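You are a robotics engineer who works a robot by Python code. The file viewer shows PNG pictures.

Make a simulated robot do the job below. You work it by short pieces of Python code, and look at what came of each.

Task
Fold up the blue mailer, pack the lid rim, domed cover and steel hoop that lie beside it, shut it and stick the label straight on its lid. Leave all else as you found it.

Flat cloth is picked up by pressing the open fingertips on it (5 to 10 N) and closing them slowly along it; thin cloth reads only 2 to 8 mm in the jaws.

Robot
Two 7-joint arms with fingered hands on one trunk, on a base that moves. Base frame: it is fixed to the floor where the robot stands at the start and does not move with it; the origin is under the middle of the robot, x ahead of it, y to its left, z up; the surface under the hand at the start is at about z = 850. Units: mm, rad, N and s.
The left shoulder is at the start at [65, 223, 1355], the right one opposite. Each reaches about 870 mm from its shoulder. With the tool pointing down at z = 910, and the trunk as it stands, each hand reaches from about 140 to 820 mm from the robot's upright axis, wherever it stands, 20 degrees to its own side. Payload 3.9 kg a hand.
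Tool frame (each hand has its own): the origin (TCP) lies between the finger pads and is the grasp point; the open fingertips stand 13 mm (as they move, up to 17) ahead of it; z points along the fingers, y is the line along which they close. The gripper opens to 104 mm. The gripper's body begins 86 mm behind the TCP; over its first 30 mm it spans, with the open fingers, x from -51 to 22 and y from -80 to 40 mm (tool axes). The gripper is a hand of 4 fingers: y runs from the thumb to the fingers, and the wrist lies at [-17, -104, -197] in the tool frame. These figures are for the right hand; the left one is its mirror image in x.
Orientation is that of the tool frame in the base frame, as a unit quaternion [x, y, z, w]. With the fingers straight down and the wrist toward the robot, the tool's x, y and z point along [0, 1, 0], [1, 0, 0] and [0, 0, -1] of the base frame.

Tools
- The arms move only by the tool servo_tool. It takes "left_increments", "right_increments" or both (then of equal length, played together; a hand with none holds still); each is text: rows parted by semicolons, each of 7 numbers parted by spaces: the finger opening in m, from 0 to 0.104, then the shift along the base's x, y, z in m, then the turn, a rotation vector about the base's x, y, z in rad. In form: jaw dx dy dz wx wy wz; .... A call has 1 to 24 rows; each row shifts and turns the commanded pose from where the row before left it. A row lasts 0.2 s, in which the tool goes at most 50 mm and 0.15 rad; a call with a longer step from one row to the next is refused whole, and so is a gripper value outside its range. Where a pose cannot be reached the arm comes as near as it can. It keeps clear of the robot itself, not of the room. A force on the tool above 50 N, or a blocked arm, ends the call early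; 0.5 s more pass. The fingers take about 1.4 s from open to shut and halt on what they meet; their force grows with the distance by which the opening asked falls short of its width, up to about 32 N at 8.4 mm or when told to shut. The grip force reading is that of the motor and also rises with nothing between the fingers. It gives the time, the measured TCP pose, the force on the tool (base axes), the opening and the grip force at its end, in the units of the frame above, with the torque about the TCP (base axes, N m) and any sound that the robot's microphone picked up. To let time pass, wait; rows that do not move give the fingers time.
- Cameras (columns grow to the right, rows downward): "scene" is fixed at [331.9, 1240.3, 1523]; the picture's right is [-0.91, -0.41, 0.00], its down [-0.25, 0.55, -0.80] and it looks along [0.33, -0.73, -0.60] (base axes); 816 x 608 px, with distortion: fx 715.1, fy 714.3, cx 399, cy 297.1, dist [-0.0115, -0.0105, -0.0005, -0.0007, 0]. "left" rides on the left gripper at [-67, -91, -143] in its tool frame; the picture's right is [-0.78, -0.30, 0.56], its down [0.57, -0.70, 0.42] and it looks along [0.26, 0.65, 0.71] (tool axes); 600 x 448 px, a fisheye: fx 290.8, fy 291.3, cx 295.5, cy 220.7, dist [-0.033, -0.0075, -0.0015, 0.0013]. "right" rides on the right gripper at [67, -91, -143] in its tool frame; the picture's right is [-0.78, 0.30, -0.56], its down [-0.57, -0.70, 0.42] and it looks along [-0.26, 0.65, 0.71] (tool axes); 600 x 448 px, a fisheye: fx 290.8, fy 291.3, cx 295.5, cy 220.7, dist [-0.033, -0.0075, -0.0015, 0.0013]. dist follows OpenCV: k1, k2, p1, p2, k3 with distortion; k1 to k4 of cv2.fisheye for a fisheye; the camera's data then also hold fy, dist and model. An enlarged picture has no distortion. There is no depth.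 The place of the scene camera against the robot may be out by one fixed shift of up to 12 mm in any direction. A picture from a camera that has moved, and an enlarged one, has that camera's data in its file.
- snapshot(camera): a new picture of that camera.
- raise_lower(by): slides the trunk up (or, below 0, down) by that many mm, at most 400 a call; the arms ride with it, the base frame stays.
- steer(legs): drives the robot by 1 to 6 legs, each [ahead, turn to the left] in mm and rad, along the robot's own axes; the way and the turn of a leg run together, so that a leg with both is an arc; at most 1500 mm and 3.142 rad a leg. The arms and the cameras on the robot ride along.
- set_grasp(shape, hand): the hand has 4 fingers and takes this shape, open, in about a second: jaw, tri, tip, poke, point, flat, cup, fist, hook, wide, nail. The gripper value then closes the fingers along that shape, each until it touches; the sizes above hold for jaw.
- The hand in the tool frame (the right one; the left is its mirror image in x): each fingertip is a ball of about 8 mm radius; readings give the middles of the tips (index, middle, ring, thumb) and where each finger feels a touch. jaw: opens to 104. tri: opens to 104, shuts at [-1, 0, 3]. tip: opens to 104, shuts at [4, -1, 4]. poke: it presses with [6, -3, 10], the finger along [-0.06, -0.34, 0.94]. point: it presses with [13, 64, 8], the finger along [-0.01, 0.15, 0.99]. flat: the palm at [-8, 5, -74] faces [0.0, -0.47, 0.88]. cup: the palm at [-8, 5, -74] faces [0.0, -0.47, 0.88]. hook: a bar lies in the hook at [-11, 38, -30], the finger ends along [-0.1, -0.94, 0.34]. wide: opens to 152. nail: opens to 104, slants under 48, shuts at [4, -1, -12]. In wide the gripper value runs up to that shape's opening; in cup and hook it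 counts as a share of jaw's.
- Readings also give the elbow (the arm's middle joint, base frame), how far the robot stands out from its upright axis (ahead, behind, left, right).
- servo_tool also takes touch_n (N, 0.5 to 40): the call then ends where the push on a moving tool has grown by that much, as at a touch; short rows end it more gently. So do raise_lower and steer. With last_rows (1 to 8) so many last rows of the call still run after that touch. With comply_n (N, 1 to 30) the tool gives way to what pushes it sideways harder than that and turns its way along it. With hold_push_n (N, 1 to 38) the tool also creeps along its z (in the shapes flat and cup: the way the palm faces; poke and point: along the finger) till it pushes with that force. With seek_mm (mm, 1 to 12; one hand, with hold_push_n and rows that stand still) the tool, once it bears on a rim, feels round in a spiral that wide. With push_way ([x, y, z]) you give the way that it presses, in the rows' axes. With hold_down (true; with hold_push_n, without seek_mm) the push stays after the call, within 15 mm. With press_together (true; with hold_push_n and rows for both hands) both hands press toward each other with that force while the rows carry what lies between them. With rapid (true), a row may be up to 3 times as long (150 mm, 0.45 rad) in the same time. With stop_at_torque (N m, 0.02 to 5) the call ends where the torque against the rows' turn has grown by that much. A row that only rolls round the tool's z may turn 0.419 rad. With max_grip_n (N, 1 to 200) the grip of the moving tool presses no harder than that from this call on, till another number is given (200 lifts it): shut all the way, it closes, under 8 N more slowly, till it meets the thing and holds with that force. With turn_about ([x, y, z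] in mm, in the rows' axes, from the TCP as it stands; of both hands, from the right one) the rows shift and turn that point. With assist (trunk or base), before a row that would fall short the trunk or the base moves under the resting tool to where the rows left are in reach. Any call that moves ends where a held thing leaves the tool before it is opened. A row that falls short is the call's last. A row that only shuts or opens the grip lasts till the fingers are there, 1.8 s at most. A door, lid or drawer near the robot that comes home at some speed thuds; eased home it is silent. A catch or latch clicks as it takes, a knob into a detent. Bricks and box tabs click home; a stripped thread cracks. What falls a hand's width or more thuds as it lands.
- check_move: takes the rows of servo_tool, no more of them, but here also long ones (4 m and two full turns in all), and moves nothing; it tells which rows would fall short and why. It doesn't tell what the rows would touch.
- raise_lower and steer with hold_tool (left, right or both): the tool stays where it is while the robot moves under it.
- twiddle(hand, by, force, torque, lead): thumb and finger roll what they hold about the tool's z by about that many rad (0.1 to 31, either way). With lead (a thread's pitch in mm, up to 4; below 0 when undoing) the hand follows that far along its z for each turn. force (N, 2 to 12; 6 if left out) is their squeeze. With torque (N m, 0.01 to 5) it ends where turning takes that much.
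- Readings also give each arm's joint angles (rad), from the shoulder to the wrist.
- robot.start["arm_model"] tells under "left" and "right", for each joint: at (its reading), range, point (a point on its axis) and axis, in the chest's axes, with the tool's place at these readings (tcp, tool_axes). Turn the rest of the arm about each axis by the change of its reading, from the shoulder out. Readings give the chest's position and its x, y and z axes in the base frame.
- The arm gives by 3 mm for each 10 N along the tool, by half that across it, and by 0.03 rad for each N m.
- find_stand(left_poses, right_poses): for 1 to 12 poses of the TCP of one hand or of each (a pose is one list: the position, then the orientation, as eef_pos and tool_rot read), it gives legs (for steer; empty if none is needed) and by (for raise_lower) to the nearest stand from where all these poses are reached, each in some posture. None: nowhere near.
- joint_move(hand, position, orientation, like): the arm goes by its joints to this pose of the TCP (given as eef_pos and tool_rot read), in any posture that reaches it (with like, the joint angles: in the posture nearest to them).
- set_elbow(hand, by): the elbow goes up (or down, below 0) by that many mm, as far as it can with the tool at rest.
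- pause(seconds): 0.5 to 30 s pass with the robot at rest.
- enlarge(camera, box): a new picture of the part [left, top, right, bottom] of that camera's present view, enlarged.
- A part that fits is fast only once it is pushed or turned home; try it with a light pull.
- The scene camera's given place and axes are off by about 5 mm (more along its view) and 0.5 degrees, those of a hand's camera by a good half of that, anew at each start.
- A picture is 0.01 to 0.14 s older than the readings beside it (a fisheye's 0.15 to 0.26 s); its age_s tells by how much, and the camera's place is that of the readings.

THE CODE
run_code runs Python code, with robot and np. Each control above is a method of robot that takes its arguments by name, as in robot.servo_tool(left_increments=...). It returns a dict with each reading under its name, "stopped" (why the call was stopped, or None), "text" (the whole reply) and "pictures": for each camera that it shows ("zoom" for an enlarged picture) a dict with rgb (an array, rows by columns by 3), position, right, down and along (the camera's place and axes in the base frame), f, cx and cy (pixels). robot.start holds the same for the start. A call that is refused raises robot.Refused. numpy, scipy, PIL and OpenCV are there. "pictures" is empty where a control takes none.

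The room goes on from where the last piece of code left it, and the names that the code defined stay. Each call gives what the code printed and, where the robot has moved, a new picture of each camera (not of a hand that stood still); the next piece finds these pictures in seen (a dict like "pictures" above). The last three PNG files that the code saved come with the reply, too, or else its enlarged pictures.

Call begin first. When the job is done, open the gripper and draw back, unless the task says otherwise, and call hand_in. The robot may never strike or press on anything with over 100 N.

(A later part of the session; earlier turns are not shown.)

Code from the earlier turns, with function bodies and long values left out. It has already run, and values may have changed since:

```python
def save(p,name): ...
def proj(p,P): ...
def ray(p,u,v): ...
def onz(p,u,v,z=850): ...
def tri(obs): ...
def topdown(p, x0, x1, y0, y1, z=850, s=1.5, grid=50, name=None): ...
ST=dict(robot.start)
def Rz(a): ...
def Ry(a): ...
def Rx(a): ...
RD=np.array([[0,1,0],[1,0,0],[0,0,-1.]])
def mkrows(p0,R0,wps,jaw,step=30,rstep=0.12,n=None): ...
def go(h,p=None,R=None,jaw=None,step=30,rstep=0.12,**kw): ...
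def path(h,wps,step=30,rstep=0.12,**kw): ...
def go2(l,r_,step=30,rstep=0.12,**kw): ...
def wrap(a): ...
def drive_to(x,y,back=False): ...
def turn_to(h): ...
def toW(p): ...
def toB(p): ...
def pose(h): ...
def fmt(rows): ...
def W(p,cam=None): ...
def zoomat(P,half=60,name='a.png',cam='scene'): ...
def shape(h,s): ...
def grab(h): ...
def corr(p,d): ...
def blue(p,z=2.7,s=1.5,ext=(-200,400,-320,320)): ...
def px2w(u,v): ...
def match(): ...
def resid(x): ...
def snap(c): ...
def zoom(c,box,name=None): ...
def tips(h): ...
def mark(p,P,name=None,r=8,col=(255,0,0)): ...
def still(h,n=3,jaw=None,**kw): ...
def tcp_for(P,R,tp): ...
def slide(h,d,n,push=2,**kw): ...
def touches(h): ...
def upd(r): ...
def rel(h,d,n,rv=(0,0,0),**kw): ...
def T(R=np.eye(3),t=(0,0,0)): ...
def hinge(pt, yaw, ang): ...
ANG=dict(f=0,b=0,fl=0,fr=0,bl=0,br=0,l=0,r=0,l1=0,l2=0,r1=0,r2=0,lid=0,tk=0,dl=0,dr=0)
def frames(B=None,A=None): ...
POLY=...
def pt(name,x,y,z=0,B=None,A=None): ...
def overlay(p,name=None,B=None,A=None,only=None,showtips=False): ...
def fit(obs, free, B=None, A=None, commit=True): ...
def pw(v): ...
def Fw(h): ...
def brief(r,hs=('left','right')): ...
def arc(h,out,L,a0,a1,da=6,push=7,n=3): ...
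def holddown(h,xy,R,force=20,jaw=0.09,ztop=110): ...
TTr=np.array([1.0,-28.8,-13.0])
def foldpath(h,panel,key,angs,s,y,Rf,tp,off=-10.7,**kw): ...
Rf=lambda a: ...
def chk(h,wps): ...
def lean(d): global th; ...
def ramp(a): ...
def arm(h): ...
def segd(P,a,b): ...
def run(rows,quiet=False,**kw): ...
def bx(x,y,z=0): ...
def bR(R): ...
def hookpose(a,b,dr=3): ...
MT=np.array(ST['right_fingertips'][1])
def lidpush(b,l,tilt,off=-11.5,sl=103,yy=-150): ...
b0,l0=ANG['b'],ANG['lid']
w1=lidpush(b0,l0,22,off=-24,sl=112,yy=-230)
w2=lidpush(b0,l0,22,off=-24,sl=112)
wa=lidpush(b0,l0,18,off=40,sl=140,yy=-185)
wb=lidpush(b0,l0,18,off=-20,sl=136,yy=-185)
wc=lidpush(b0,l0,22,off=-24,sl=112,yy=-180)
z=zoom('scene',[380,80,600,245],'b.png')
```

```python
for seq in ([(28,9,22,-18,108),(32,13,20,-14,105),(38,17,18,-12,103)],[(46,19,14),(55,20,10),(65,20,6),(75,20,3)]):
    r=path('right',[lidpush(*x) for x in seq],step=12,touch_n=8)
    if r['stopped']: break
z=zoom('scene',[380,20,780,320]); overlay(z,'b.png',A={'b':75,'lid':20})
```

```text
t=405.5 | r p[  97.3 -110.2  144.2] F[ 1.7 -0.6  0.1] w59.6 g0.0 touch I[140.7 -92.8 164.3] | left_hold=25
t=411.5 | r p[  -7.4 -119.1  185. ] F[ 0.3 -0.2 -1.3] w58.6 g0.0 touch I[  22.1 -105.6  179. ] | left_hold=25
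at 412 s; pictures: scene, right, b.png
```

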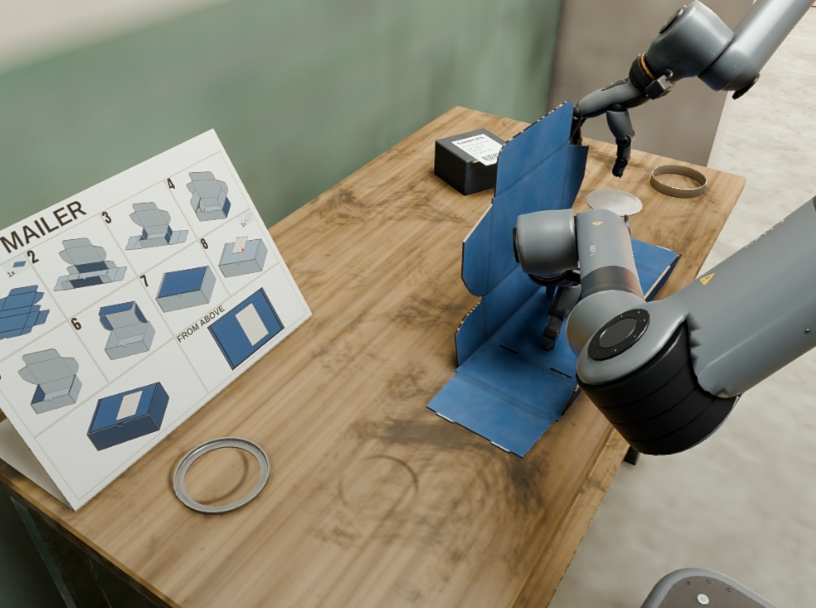

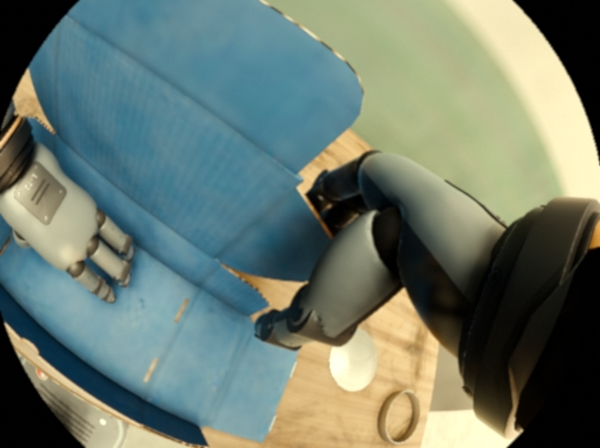

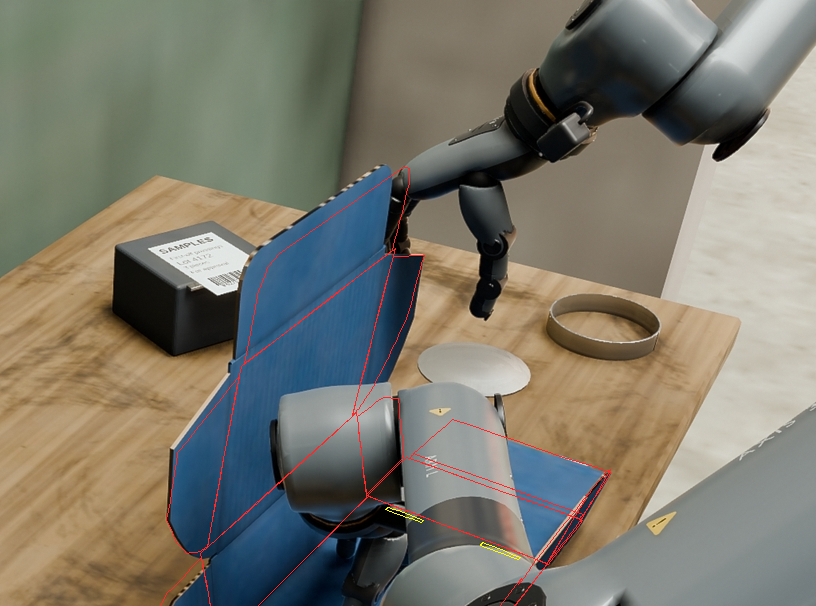

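```python
r=path('right',[lidpush(*x) for x in [(65,16,6),(55,12,10),(45,8,14)]],step=15,quiet=True)
rel('left',[0,0,60],3,quiet=True)
go('left',bx(0,243,110),bR(Rz(-25)@RD),jaw=0.07,quiet=True)
holddown('left',bx(0,243),bR(Rz(-25)@RD),force=28,jaw=0.07,ztop=60)
for seq in ([(55,12,10),(65,16,6),(75,18,3),(85,18,0)],[(95,18,0),(105,18,3),(115,18,7)]):
    r=path('right',[lidpush(*x) for x in seq],step=12,touch_n=8)
    if r['stopped']: break
z=zoom('scene',[380,100,780,400]); overlay(z,'b.png',A={'b':115,'lid':18}); print(ST['right_joint angles'],ST['trunk travel left (down, up)'])
```

```text
t=422.5 STOP:stopped in row 4 (left hand): the force on the tool changed by as much as was asked; the commanded p | l p[-101.   255.3   15.7] F[-0.4  0.4  2. ] w71.1 g0.1 touch M[-57.2 251.5   2.4]
t=424.0 | l p[-99.4 255.4  15.6] F[-0.7  2.7 22.1] w69.3 g0.1 touch I[-61.7 225.9   4.5] M[-57.2 251.2   4.2] T[-149.2  268.9    4.9] | left_hold=28
t=430.7 | r p[ -36.  -122.4  184.5] F[ 0.4 -0.9 -0.2] w59.8 g0.1 touch I[  -5.6 -109.7  179.3] | left_hold=28
t=434.9 | r p[-124.2 -129.5  164.7] F[ 0.8 -0.8  1.7] w60.0 g0.0 touch I[ -94.  -116.9  151.3] | left_hold=28
[1.534, 1.251, -2.136, 2.494, 0.419, -1.038, 1.911] [-794.0, 146.0]
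at 435 s; pictures: scene, right, left, b.png
```

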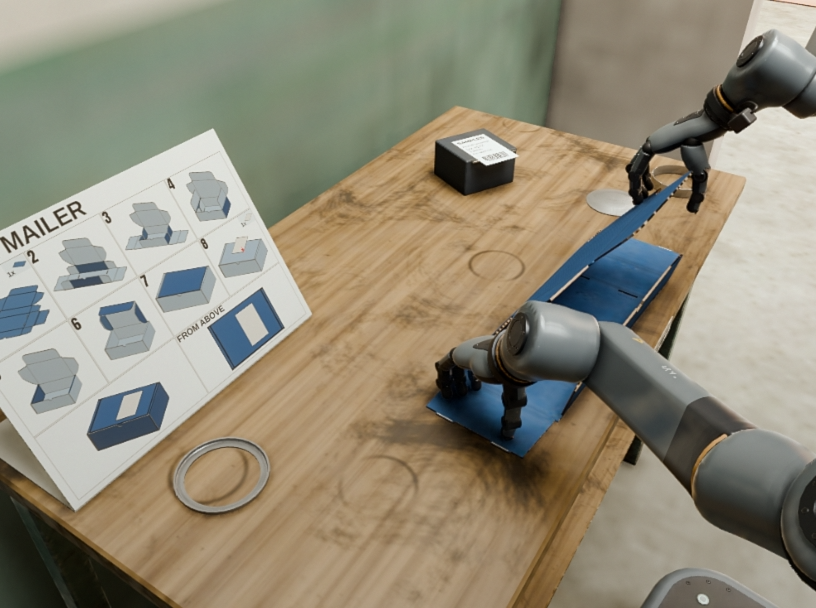

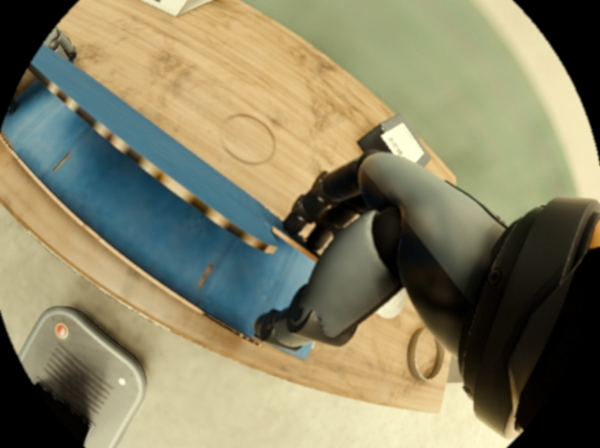

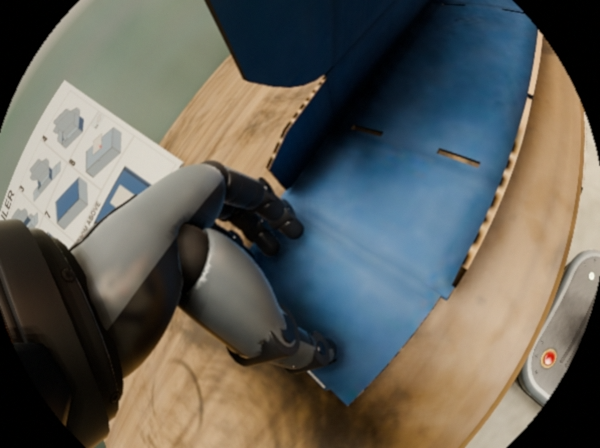

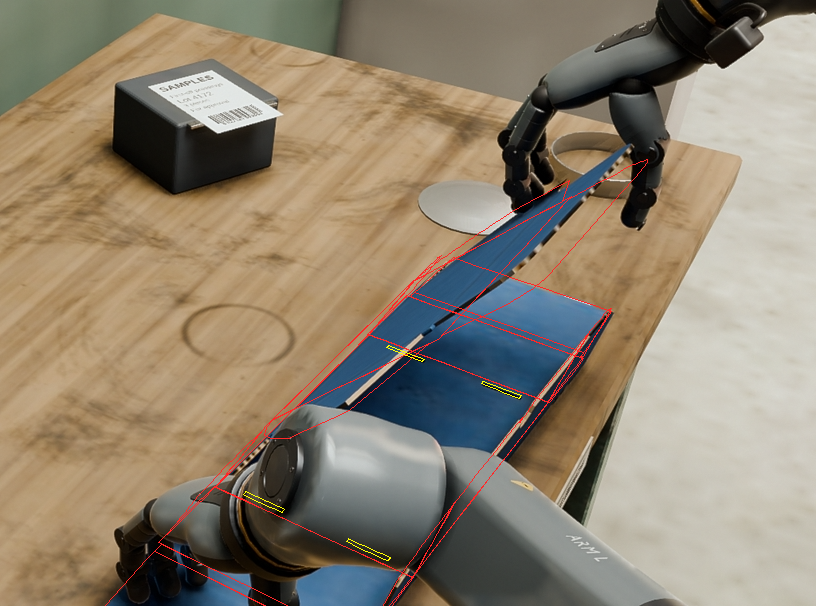

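```python
r=path('right',[lidpush(*x) for x in [(122,13,18),(129,13,27),(135,13,34)]],step=10,touch_n=8)
still('right',3)
pl=snap('left'); overlay(pl,'a.png',A={'b':135,'lid':13},only=['b','bl','dl','base','lid'])
z=zoom('scene',[480,200,740,395]); overlay(z,'b.png',A={'b':135,'lid':13})
```

```text
t=437.0 | r p[-157.7 -130.7  143.8] F[ 1.4 -0.3  1.5] w59.5 g0.1 touch I[-132.5 -113.5  111.7] | left_hold=28
t=438.0 | r p[-157.9 -130.7  143.8] F[ 0.8 -0.8  1.1] w59.8 g0.2 touch I[-132.6 -113.5  110.8] | left_hold=28
at 438 s; pictures: scene, right, a.png, b.png
```

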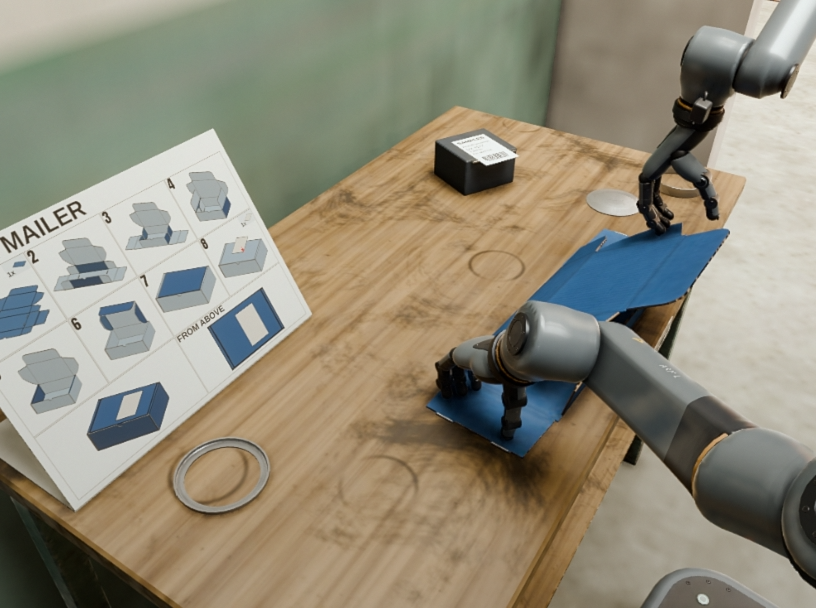

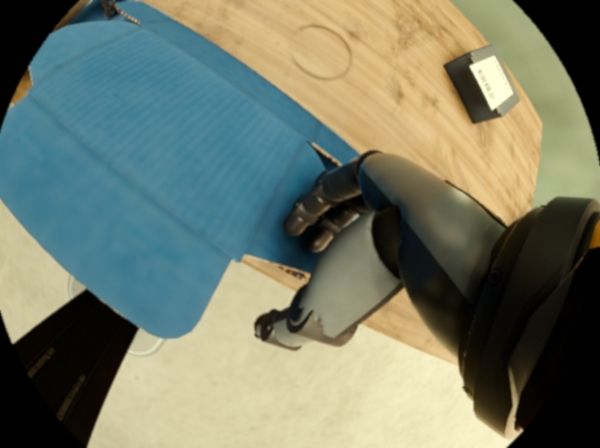

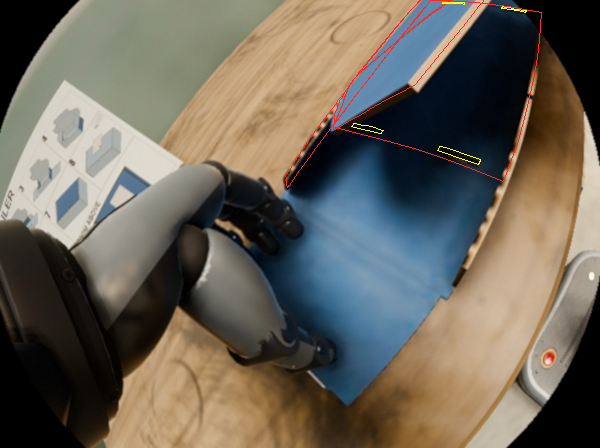

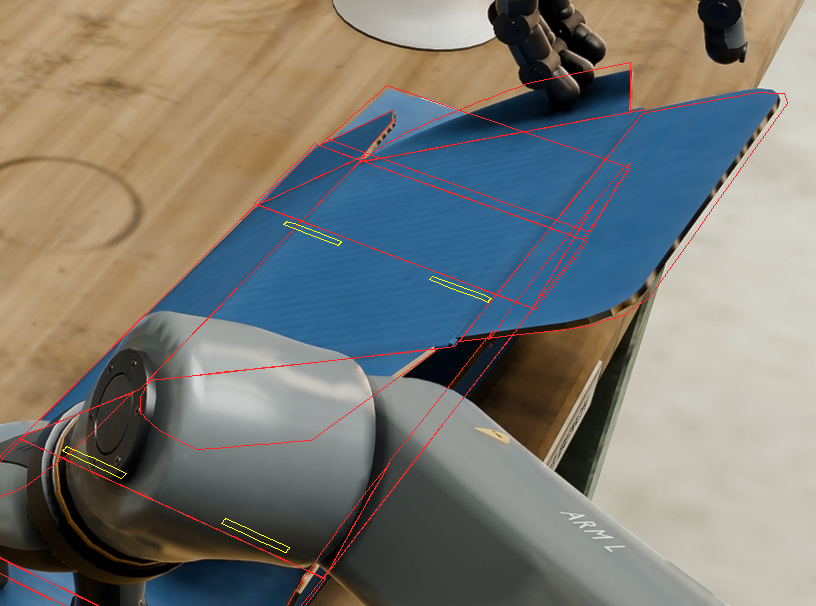

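```python
r=path('right',[lidpush(*x) for x in [(125,11,22),(113,9,8),(100,7,0),(90,5,0),(76,3,0)]],step=14)
robot.pause(seconds=1)
pl=snap('left'); overlay(pl,'a.png',A={'b':88,'lid':5},only=['b','bl','dl','base','lid'])
z=zoom('scene',[420,60,780,330]); overlay(z,'b.png',A={'b':88,'lid':5})
```

```text
t=441.9 | r p[  18.4 -118.1  181.1] F[-0.6  0.5 -0.3] w59.7 g0.1 | left_hold=28
at 443 s; pictures: scene, right, a.png, b.png
```

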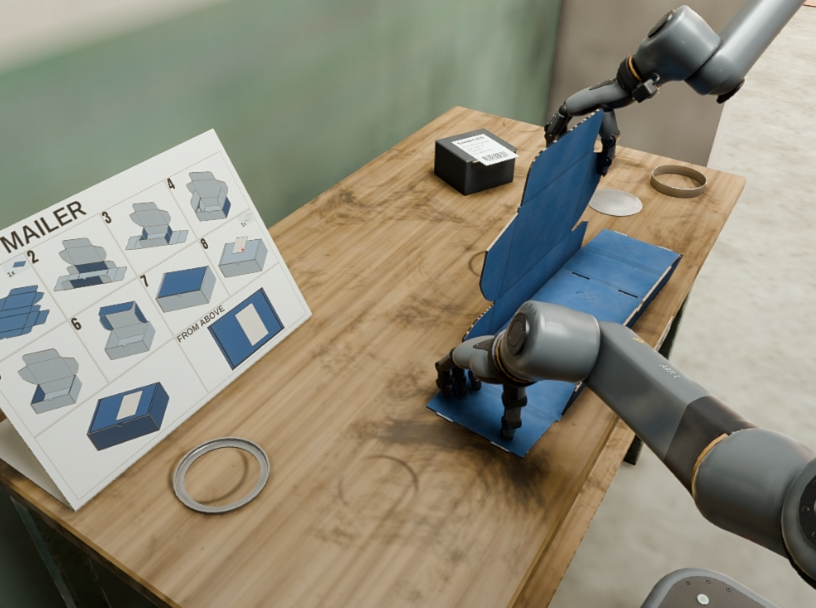

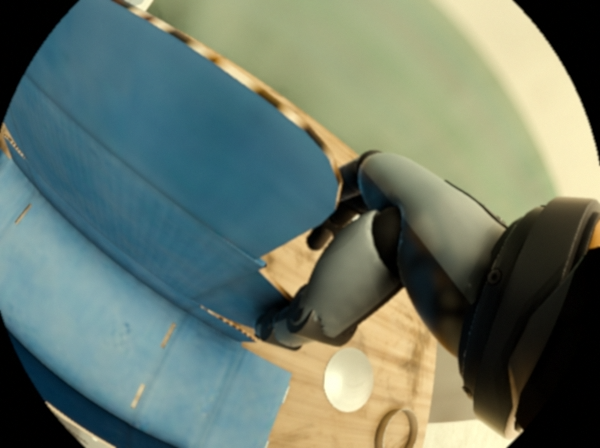

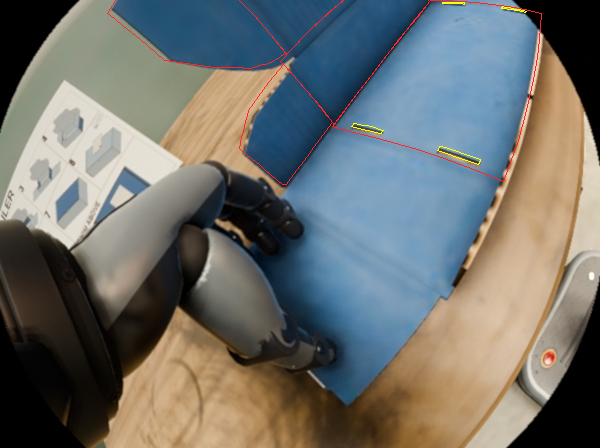

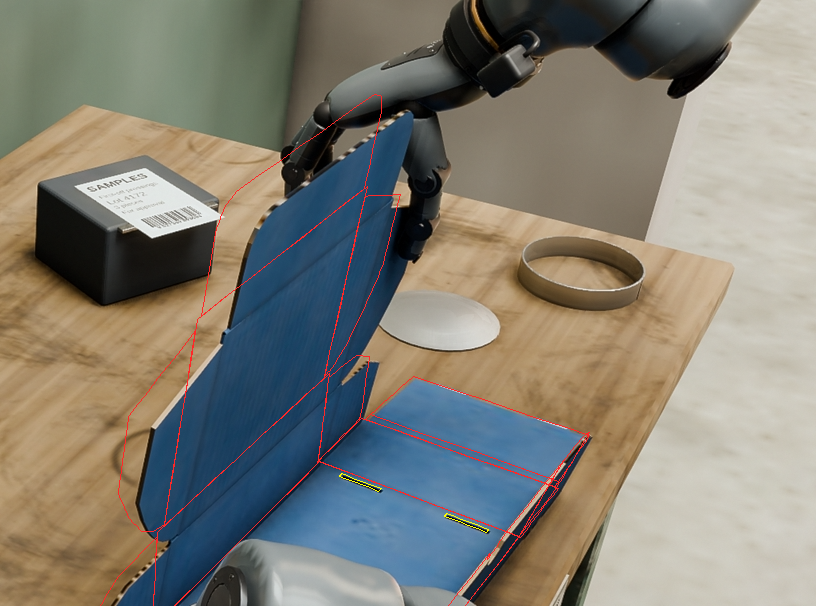

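```python
fit([(z,(163,543),'b',(76.5,109)),(z,(222,337),'lid',(148,109))],['b','lid'],A={'b':90})
TH=np.array(ST['right_fingertips'][3])
def lidback(b,l,tilt=0,sl=103,yy=-135):
    R=bR(Ry(tilt)@RD); return (tcp_for(pt('lid',sl,yy,8,A={'b':b,'lid':l}),R,TH),R)
r=path('right',[lidback(*x) for x in [(88,3),(80,0),(70,-3),(61,-5)]],step=10,touch_n=6); still('right',3)
pl=snap('left'); overlay(pl,'a.png',A={'b':61,'lid':-5},only=['b','bl','dl','base','lid'])
r=path('right',[lidback(*x) for x in [(70,-3),(80,0),(90,3),(97,5)]],step=12)
z=zoom('scene',[420,60,780,330]); overlay(z,'b.png',A={'b':88,'lid':5})
```

```text
{'b': np.float64(90.5), 'lid': np.float64(8.1)} res [10.2  3.6]
t=448.8 | r p[ 129.9 -104.4  162.8] F[-0.1 -1.5  0.3] w59.3 g0.1 touch T[  98.4 -106.2  154.9] | left_hold=28
t=449.6 | r p[ 129.8 -104.3  162.7] F[ 0.1 -0.2  0.6] w59.3 g0.1 touch T[  97.8 -107.3  155.7] | left_hold=28
t=452.9 | r p[   5.3 -114.1  179.8] F[0.7 0.6 0.6] w59.6 g0.0 | left_hold=28
at 453 s; pictures: scene, right, a.png, b.png
```

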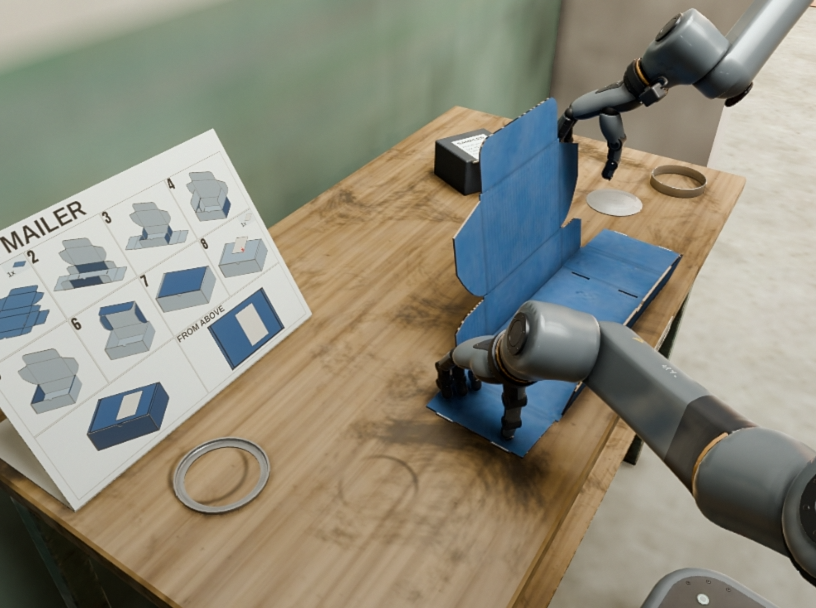

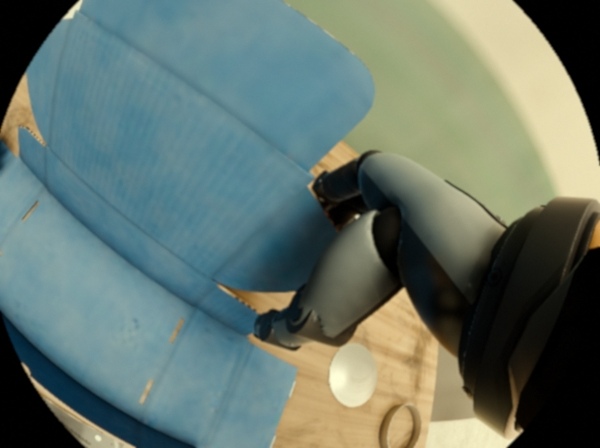

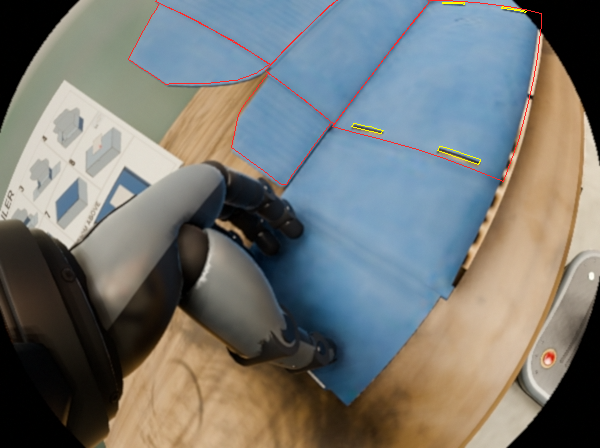

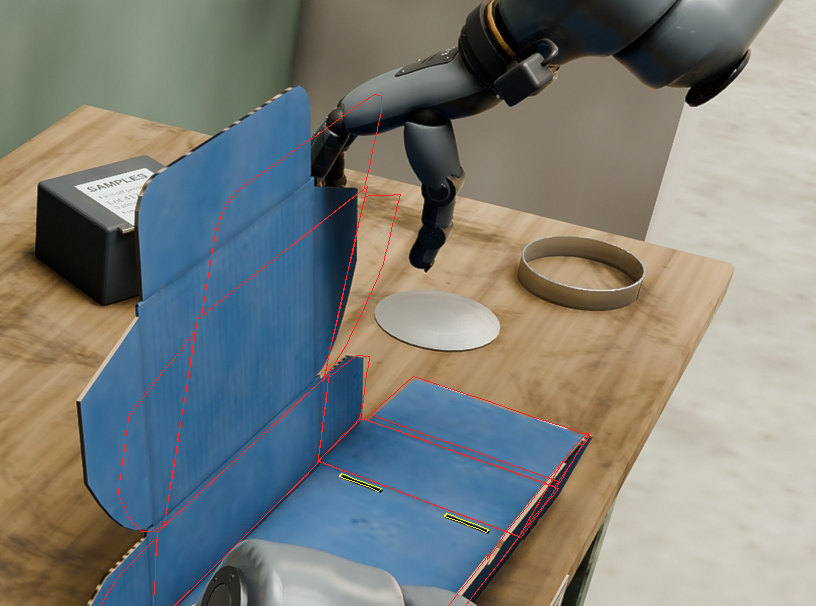

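```python
fit([(z,(146,531),'b',(76.5,109)),(z,(137,309),'lid',(148,109)),(z,(362,355),'br',(70.5,57))],['b','lid'],A={'b':85})
r=path('right',[lidpush(*x) for x in [(85,3,0),(95,6,0),(105,8,3),(115,10,8),(120,11,14)]],step=14,touch_n=8)
r=path('right',[lidpush(*x) for x in [(110,8,6),(100,6,0),(90,3,0),(76,0,0)]],step=14)
z=zoom('scene',[420,60,780,330]); overlay(z,'b.png',A={'b':88,'lid':0})
```

```text
{'b': np.float64(80.6), 'lid': np.float64(1.3)} res [6.7 3.7 1.6]
t=458.9 | r p[-127.4 -127.2  167.5] F[ 1.  -0.1  0.7] w59.8 g0.0 touch I[ -98.3 -114.8  150.5] | left_hold=28
t=461.8 | r p[  24.7 -119.6  178.1] F[ 0.1 -0.7 -0.3] w59.5 g0.1 | left_hold=28
at 462 s; pictures: scene, right, b.png
```

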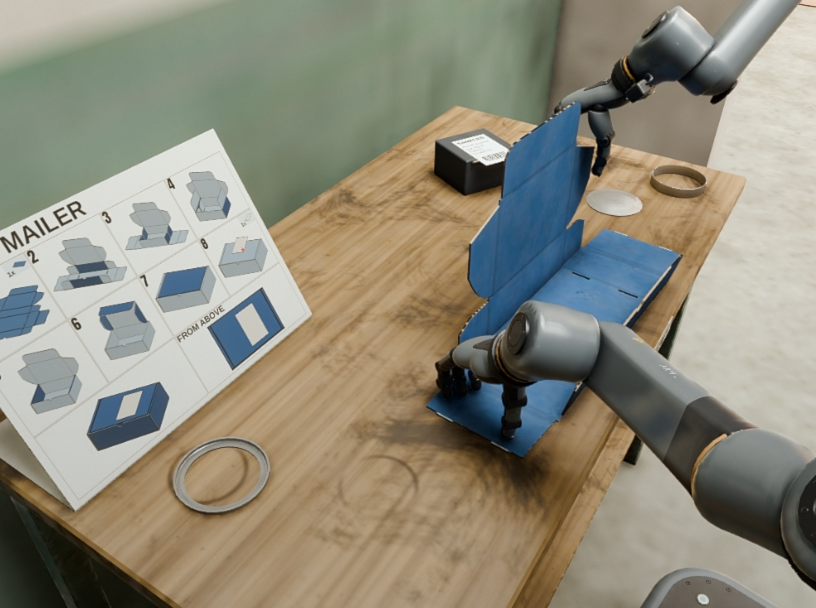

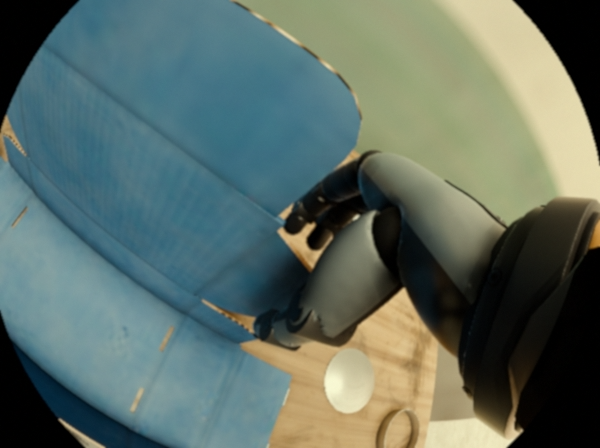

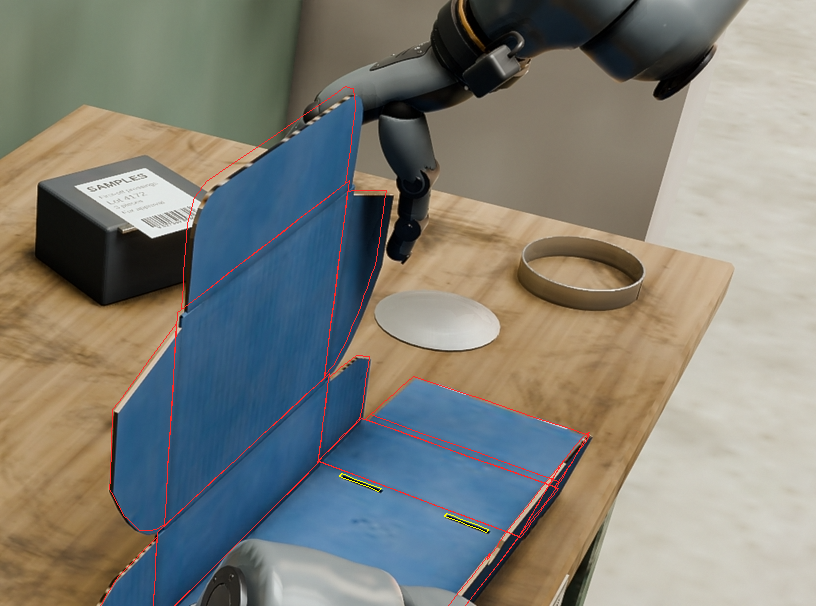

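```python
ANG.update(b=88,lid=1,dr=4)
rel('right',[-12,-90,0],5,quiet=True)
go('right',[-130,-260,180],bR(RD),quiet=True)
shape('right','nail')
Rf=lambda a: bR(Ry(np.interp(a,[0,50,90,130,145],[-28,-5,3,24,30]))@RD)
P=tcp_for(pt('f',63,-45,-10.7,A={'f':62}),Rf(62),TTr)
go('right',P+[0,0,70],Rf(62),jaw=0.04,quiet=True)
go('right',P,Rf(62),touch_n=4)
r=foldpath('right','f','f',[75,85,95,105,115,122,129],63,-45,Rf,TTr,step=8,touch_n=10); still('right',3)
pl=snap('left'); overlay(pl,'a.png',A={'f':127},only=['f','fl','base'])
r=foldpath('right','f','f',[120,110,100,90,80,72],63,-45,Rf,TTr,step=8,quiet=True)
pl=snap('left'); overlay(pl,'b.png',A={'f':88},only=['f','fl','base'])
```

```text
right nail [[12.5, 56.5, 2.8], [-11.2, -2.7, -42.0], [-29.8, -7.0, -51.3], [-0.5, -58.9, 1.0]] 97.9 None
t=475.8 | r p[-172.    51.3   41.4] F[ 1.  -0.1  0.6] w41.0 g0.1 touch R[-179.9   19.7   73.1] | left_hold=28
t=479.0 | r p[-105.9   55.3   37.9] F[-3.3  0.1  1.1] w40.9 g0.0 touch T[-124.2   50.9   53.2] | left_hold=28
t=479.7 | r p[-106.    55.2   38. ] F[-3.5  0.6  1.2] w40.9 g0.1 touch T[-123.8   49.4   52.1] | left_hold=28
at 483 s; pictures: scene, right, a.png, b.png
```

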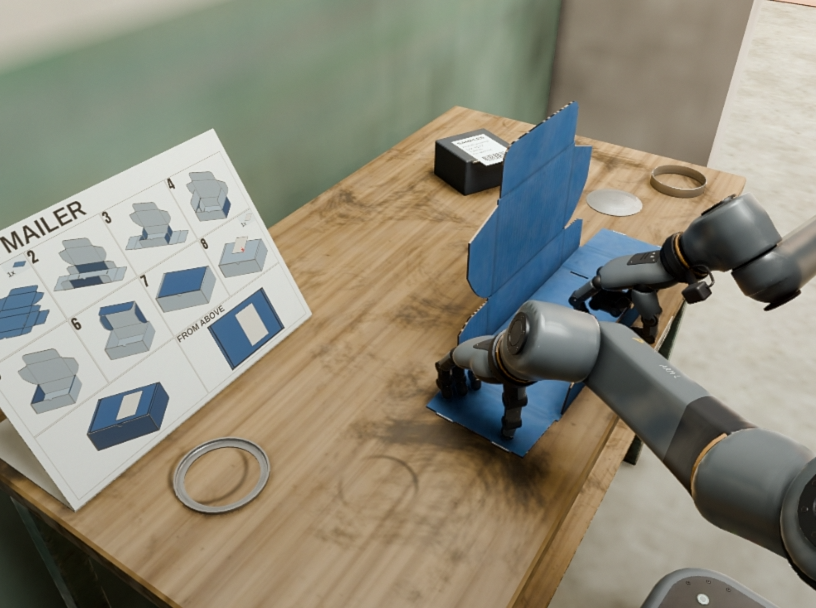

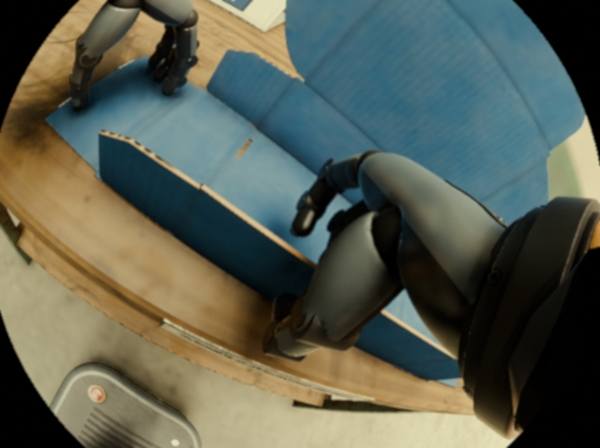

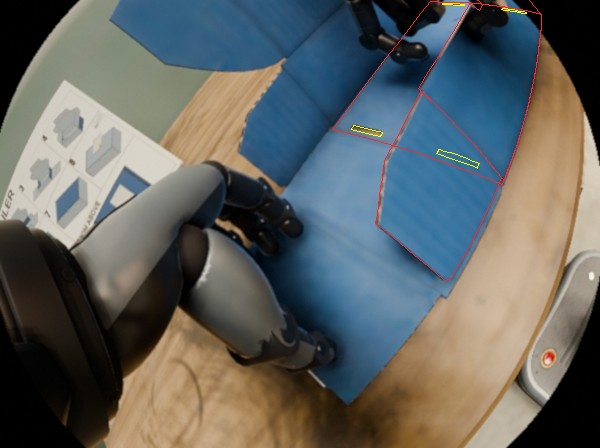

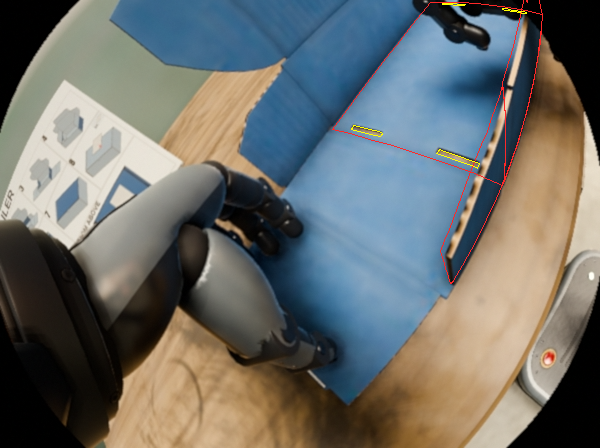

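```python
r=foldpath('right','f','f',[85,95,105,115,122,129,134,139],63,-45,Rf,TTr,step=8,touch_n=10); still('right',3)
r=foldpath('right','f','f',[130,120,110,100,90,80,75],63,-45,Rf,TTr,step=8,quiet=True)
rel('right',[0,0,60],3,quiet=True)
pl=snap('left'); overlay(pl,'a.png',A={'f':88},only=['f','fl','base'])
go('right',[-150,-150,170],bR(Rz(20)@RD),quiet=True)
r=shape('right','point')
go('right',[-150,-150,190],Rz(20)@Rx(25)@RD,quiet=True); print(ST['right_fingertips'])
z=zoomat(pose('right')[0]+[0,0,50],90,'b.png')
```

```text
t=486.0 | r p[-103.8   55.9   30.2] F[-4.3 -1.1  2.7] w40.8 g0.1 touch T[-122.    49.4   44.9] | left_hold=28
t=486.8 | r p[-103.6   56.2   30.1] F[-3.8 -0.7  2.6] w40.8 g0.2 touch T[-120.9   49.5   45.2] | left_hold=28
right point [[13.2, 67.1, -1.5], [-10.4, -6.6, -53.5], [-30.5, -10.6, -55.0], [20.6, 31.0, -27.0]] 0.1 None
[[12.5, 62.2, 0.5], [-10.6, -6.7, -55.8], [-30.2, -8.9, -60.8], [17.8, 29.5, -26.1]]
at 496 s; pictures: scene, right, a.png, b.png
```

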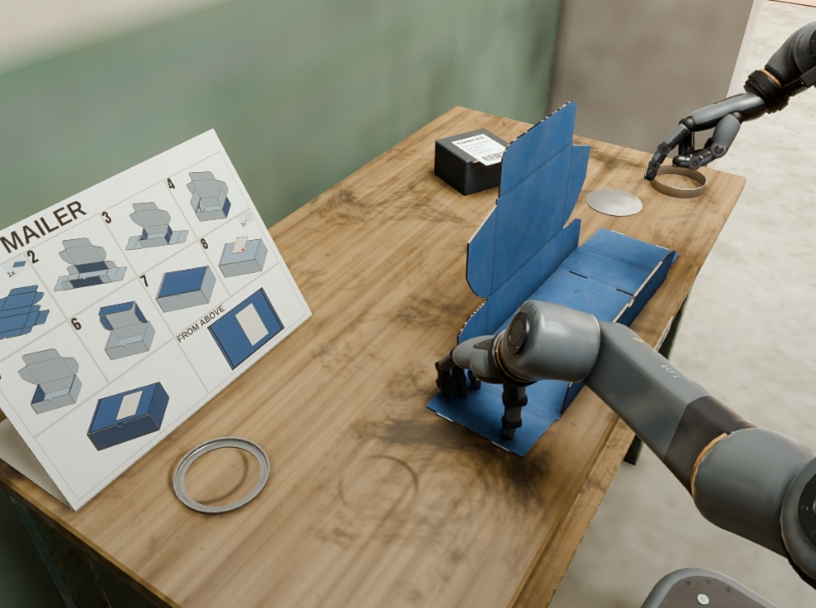

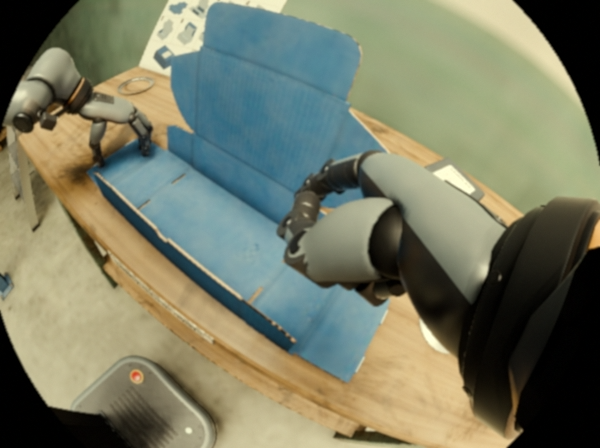

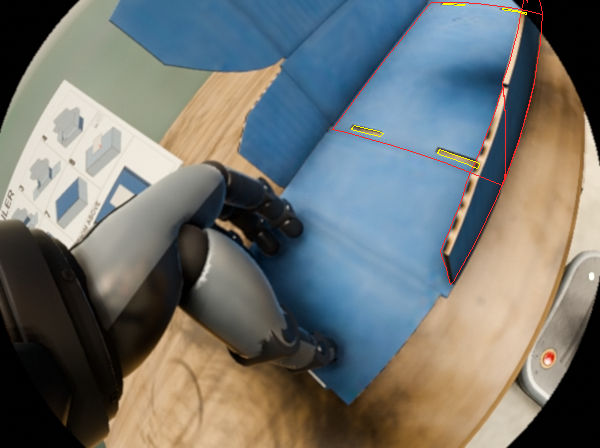

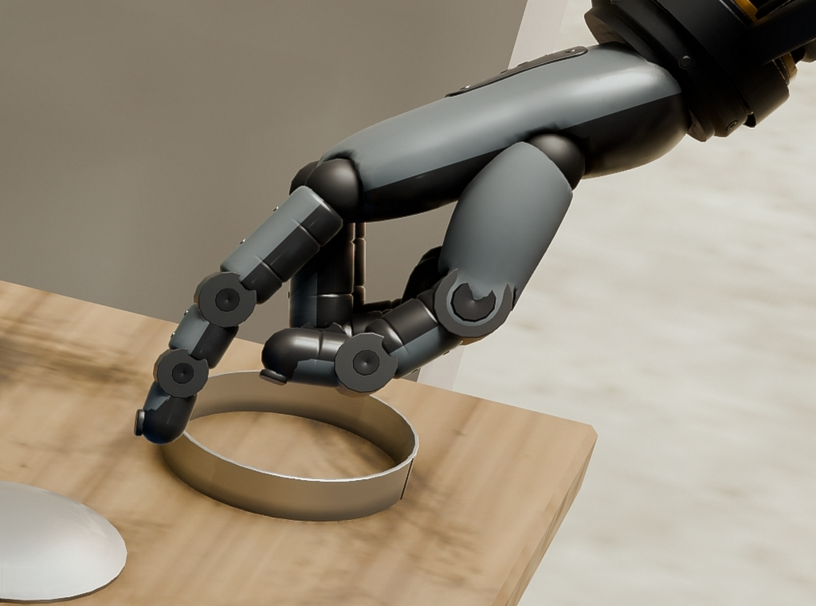

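```python
from matplotlib.path import Path as MPath
```

```text
Traceback (most recent call last):
  File "code67", line 2, in <module>
    from matplotlib.path import Path as MPath
ModuleNotFoundError: No module named 'matplotlib'
at 496 s; pictures: none, as the robot has not moved
```

```python
def cap(a,b,r,r2=None,n=None):
    a=np.array(a,float);b=np.array(b,float);n=n or max(2,int(np.linalg.norm(b-a)/7)+1); r2=r2 or r
    return [(*(a+(b-a)*t),r+(r2-r)*t) for t in np.linspace(0,1,n)]
def chain(P,rs):
    o=[]
    for i in range(len(P)-1): o+=cap(P[i],P[i+1],rs[i],rs[i+1])
    return o
def handmodel(h,shp,w=104):
    G={}
    MC=[(12,27,-80),(-11,29,-80),(-33,25,-82)]; CM=(3,-38,-92); FR=[11,9.5,9,8]; TR=[14,14,10,8.5]
    G['palm']=sum([cap(m,(-12+(m[0]+11)*0.6,-45,-122),12,17) for m in MC],[])
    G['wrist']=cap((-17,-66,-146),(-17,-104,-197),42,52,4)
    G['cam']=cap((70,-97,-150),(70,-97,-150),20,n=1)+cap((70,-97,-150),(10,-75,-155),9)
    curl=lambda i:[MC[i],(MC[i][0],31,-31),(MC[i][0],2,-30),(MC[i][0],-5,-48)]
    if shp=='jaw':
        t=w/104;L=lambda a,b:np.array(a)+(np.array(b)-np.array(a))*t
        for i,k in enumerate('IMR'):
            x0=(7,-11,-30)[i];x1=(12,-11,-35)[i];dz=(0,0,-4)[i]
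            G[k]=chain([MC[i],L((MC[i][0],40,-34+dz),(x1,58,-43+dz)),L((x0,22,-9+dz),(x1,64,-16+dz)),L((x0,8,4+dz),(x1,60,3+dz))],FR)
        G['T']=chain([CM,L((0,-42,-45),(0,-60,-52)),L((0,-26,-14),(0,-66,-22)),L((0,-9,3),(0,-60,1))],TR)
    if shp=='nail':
        d=(w-40)/2
        G['I']=chain([MC[0],(11,54+d*0.8,-42),(10,43.3+d,-18),(9.5,27.5+d,-12)],FR); G['M']=chain(curl(1),FR);G['R']=chain(curl(2),FR)
        G['T']=chain([CM,(0,-52,-51),(0,-53-d,-16),(0,-29-d,-13)],TR)
    if shp=='point':
        G['I']=chain([MC[0],(12,51,-40),(12.5,59,-15),(12.5,63,0.5)],FR); G['M']=chain(curl(1),FR);G['R']=chain(curl(2),FR)
        G['T']=chain([CM,(14,-24,-50),(17,5,-26),(18,30,-26)],TR)
    for k in G:
        G[k]=np.array(G[k],float)
        if h=='left': G[k][:,0]*=-1
    return G
def polyd(Q,poly):
    poly=np.array(poly,float); a=poly; b=np.roll(poly,-1,0); ab=b-a
    t=np.clip(((Q[:,None,:2]-a)*ab).sum(-1)/(ab*ab).sum(-1),0,1); d=np.linalg.norm(Q[:,None,:2]-a-t[...,None]*ab,axis=-1).min(1)
    y=Q[:,1][:,None];x=Q[:,0][:,None]
    with np.errstate(all='ignore'): ins=(((a[:,1]>y)!=(b[:,1]>y))&(x<a[:,0]+(y-a[:,1])*ab[:,0]/ab[:,1])).sum(1)%2==1
    d=np.where(ins,0,d); return np.hypot(d,np.maximum(np.abs(Q[:,2]+1.35)-1.35,0))
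def clear(h,shp,w,p,R,A=None,thr=6,B=None,other=None):
    G=handmodel(h,shp,w);F=frames(B,A);o=[]
    for g,S_ in G.items():
        P=S_[:,:3]@R.T+p; rr=S_[:,3]
        d=(P[:,2]-rr).min()
        if d<thr:o.append('%s-table %.0f'%(g,d))
        for k,poly in POLY.items():
            Q=(P-F[k][:3,3])@F[k][:3,:3]; d=(polyd(Q,poly)-rr).min()
            if d<thr:o.append('%s-%s %.0f'%(g,k,d))
        if other:
            G2=handmodel(*other[:3])
            for g2,S2 in G2.items():
                P2=S2[:,:3]@other[4].T+other[3]; d=(np.linalg.norm(P[:,None]-P2[None],axis=-1)-rr[:,None]-S2[None,:,3]).min()
                if d<thr+8:o.append('%s-o%s %.0f'%(g,g2,d))
    return ', '.join(o)
ANG['f']=88
z=zoom('scene',[400,180,720,470]); overlay(z,'b.png')
```

```text
at 496 s; pictures: b.png
```

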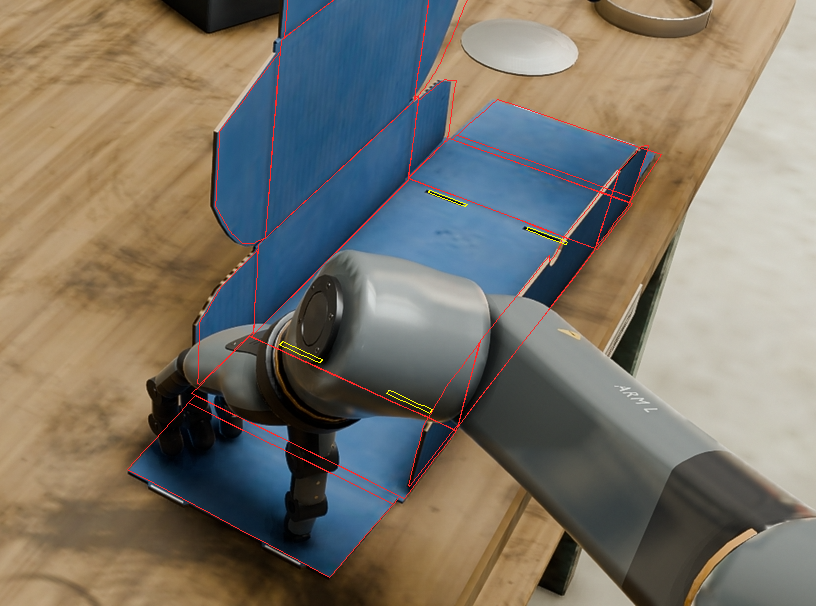

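```python
fit([(z,(128,472),'l2',(73,-71)),(z,(331,577),'l2',(73,71)),(z,(494,99),'r2',(73,71)),(z,(655,154),'r2',(73,-71))],['x','y','yaw'])
def earpose(h,e,a,yaw,tilt,x=52,zz=54,off=-10.7,roll=0):
    sg=1 if h=='right' else -1
    R=bR(Rz(sg*yaw)@Rx(sg*roll)@Ry(tilt)@RD); tp=np.array([12.5*sg,62.5,0.5])
    y=zz if e in('fl','br') else -zz
    return (tcp_for(pt(e,x,y,off,A={e:a}),R,tp),R)
def plan_ear(h,e,tab):
    wps=[]
    for a,yaw,tilt,x in tab:
        w=earpose(h,e,a,yaw,tilt,x); wps.append(w); print(e,a,w[0],clear(h,'point',0,*w,A={e:a}))
    return wps
tb=[(0,90,5,60),(20,90,5,58),(45,85,8,54),(70,75,10,52),(90,65,10,52),(110,55,10,52),(132,45,10,52)]
wb=plan_ear('right','br',tb)
ANG['br']=86
tf=[(0,80,10,52),(20,80,10,52),(45,80,10,52),(70,80,10,52),(90,85,12,52),(110,90,14,52),(132,95,14,52)]
wf=plan_ear('right','fr',tf)
ANG['br']=0
chk('right',[(wb[0][0]+[20,-60,30],wb[0][1])]+wb+wf)
```

```text
{'x': np.float64(-79.4), 'y': np.float64(15.1), 'yaw': np.float64(5.2)} res [0.4 0.7 1.1 1.6]
br 0 [  43.  -214.    62.2] I-br -1
br 20 [  22.4 -214.    63. ] I-br -0
br 45 [  -4.8 -204.5   66.9] palm-dr 2, I-br -0, M-dr 3
br 70 [ -31.8 -188.9   69.6] palm-dr -6, I-br -0, R-dr -5
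br 90 [ -51.  -171.8   69.8] I-br -0
br 110 [ -63.9 -151.    69.8] I-br -0
br 132 [ -69.  -127.    69.6] I-br -0
fr 0 [-144.9 -223.5   67.6] I-fr -1
fr 20 [-126.6 -222.4   68.3] I-fr -1
fr 45 [-105.9 -212.3   69. ] I-fr -1
fr 70 [ -91.5 -194.4   69.6] I-fr -0
fr 90 [ -80.9 -175.4   72. ] I-fr -1
fr 110 [ -76.8 -155.2   74.1] I-fr -1
fr 132 [ -80.2 -135.    73.9] I-fr -1
every row is in reach
right fingertips at the last pose, as now bent (base frame): [[400.0, 277.0, 908.0], [418.0, 222.0, 979.0], [436.0, 219.0, 984.0], [392.0, 254.0, 941.0]]
at 496 s; pictures: scene
```

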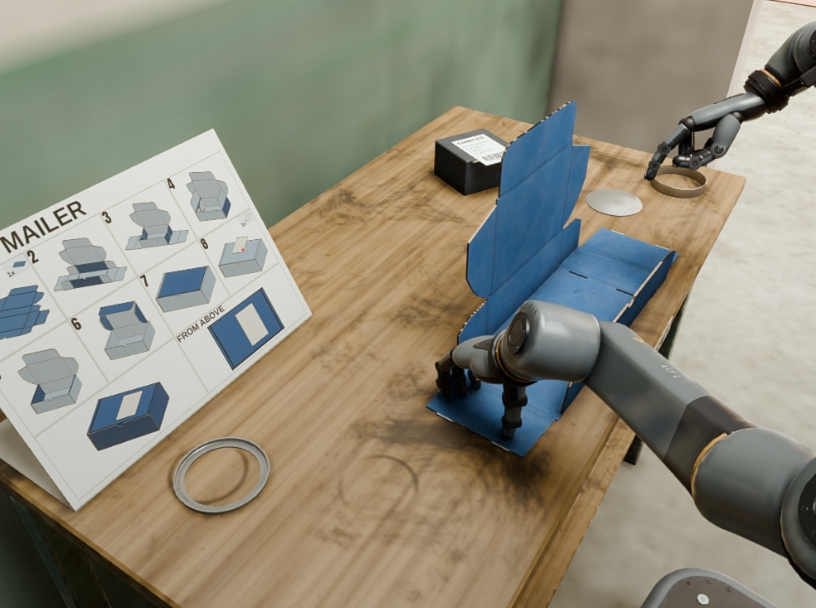

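```python
def mind(h,shp,w,p,R,A=None,skip=(),B=None):
    G=handmodel(h,shp,w);F=frames(B,A);m=99
    for g,S_ in G.items():
        P=S_[:,:3]@R.T+p; rr=S_[:,3]; m=min(m,(P[:,2]-rr).min())
        for k,poly in POLY.items():
            if (g,k) in skip: continue
            Q=(P-F[k][:3,3])@F[k][:3,:3]; m=min(m,(polyd(Q,poly)-rr).min())
    return m
for a,x in[(0,60),(20,60),(45,58),(70,56),(90,54),(110,52),(132,52)]:
    res=[]
    for yaw in(30,45,60,75,90):
        for tilt in(-15,-5,5,15):
            for roll in(0,15):
                w=earpose('right','br',a,yaw,tilt,x,zz=52,roll=roll)
                m=min(mind('right','point',0,*w,A={'br':a},skip=[('I','br')]),mind('right','point',0,*w,A={'br':a,'lid':20 if a<100 else 0},skip=[('I','br')]))
                res.append((round(m),yaw,tilt,roll))
    print(a,sorted(res)[::-1][:8])
```

```text
0 [(25, 90, 15, 15), (24, 90, 5, 15), (24, 75, 15, 15), (23, 90, -5, 15), (23, 90, -15, 15), (23, 75, 5, 15), (23, 60, 15, 15), (22, 90, -5, 0)]
20 [(27, 90, -5, 15), (27, 90, -15, 15), (25, 90, -5, 0), (25, 90, -15, 0), (24, 75, 5, 15), (24, 75, -5, 15), (24, 75, -15, 15), (23, 75, -5, 0)]
45 [(29, 90, -15, 15), (29, 90, -15, 0), (27, 75, -15, 15), (26, 75, -15, 0), (25, 60, -5, 15), (24, 75, -5, 15), (24, 75, -5, 0), (24, 60, -15, 15)]
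70 [(29, 60, -15, 15), (28, 75, -15, 15), (27, 60, -15, 0), (26, 45, -5, 15), (25, 45, -15, 15), (24, 75, -15, 0), (24, 30, 5, 15), (23, 45, -5, 0)]
90 [(30, 45, -15, 15), (26, 45, -15, 0), (26, 30, -5, 15), (24, 60, -15, 15), (23, 60, -15, 0), (23, 30, -5, 0), (22, 45, -5, 15), (22, 45, -5, 0)]
110 [(32, 45, -5, 0), (31, 30, 5, 15), (30, 60, -15, 0), (30, 45, -5, 15), (29, 45, -15, 15), (28, 45, 5, 0), (28, 30, 5, 0), (27, 60, -15, 15)]
132 [(32, 45, -15, 15), (32, 30, 5, 0), (30, 30, -5, 15), (29, 45, -5, 0), (28, 45, -15, 0), (26, 30, -5, 0), (25, 30, 5, 15), (24, 30, 15, 0)]
at 496 s; pictures: none, as the robot has not moved
```

```python
TB=[(0,90,-5,15,60),(20,80,-10,15,60),(45,70,-12,15,58),(70,55,-12,15,56),(90,45,-12,15,54),(110,45,-5,8,53),(135,38,0,0,52)]
def earat(h,e,a,tab,zz=50,**k):
    t=np.array(tab,float); f=lambda i:np.interp(a,t[:,0],t[:,i])
    return earpose(h,e,a,f(1),f(2),f(4),zz=zz,roll=f(3),**k)
w0=earat('right','br',-6,TB)
go('right',[-100,-300,170],bR(Rz(45)@RD),quiet=True)
go('right',w0[0]+[0,-50,90],w0[1],quiet=True)
go('right',w0[0]+[0,-45,0],w0[1],quiet=True)
go('right',*w0,touch_n=3)
r=path('right',[earat('right','br',a,TB) for a in (0,10,20,32,45)],step=10,touch_n=6)
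z=zoom('scene',[480,130,720,310],'a.png')
r=path('right',[earat('right','br',a,TB) for a in (58,70,80,90,100,110,120,128,134)],step=10,touch_n=6); still('right',3)
z=zoom('scene',[480,130,720,310]); overlay(z,'b.png',A={'br':134})
```

```text
t=501.8 | r p[  45.3 -258.    63.9] F[ 1.2 -0.7 -0.1] w96.0 g0.1 | left_hold=28 | right hand out of reach, approached as far as the arm can=row 3 (row 3: the arm is stretched; short by 19.0 mm and 0.0 rad)
t=504.4 | r p[  46.  -211.4   44.3] F[ 0.7 -0.5  0.1] w96.0 g0.0 | left_hold=28
t=508.0 | r p[ -25.5 -208.    39.1] F[ 1.5 -1.4  0. ] w0.2 g0.1 touch I[ -22.7 -137.6   51.7] | left_hold=28
t=513.1 | r p[ -76.5 -122.6   54.9] F[-0.5 -0.4  0.5] w95.9 g0.1 touch I[-38.4 -61.9  58.7] | left_hold=28
t=513.9 | r p[ -76.7 -122.8   54.6] F[-0.2 -0.8  0.3] w95.9 g0.1 touch I[-38.6 -61.6  55.7] | left_hold=28
at 514 s; pictures: scene, right, a.png, b.png
```

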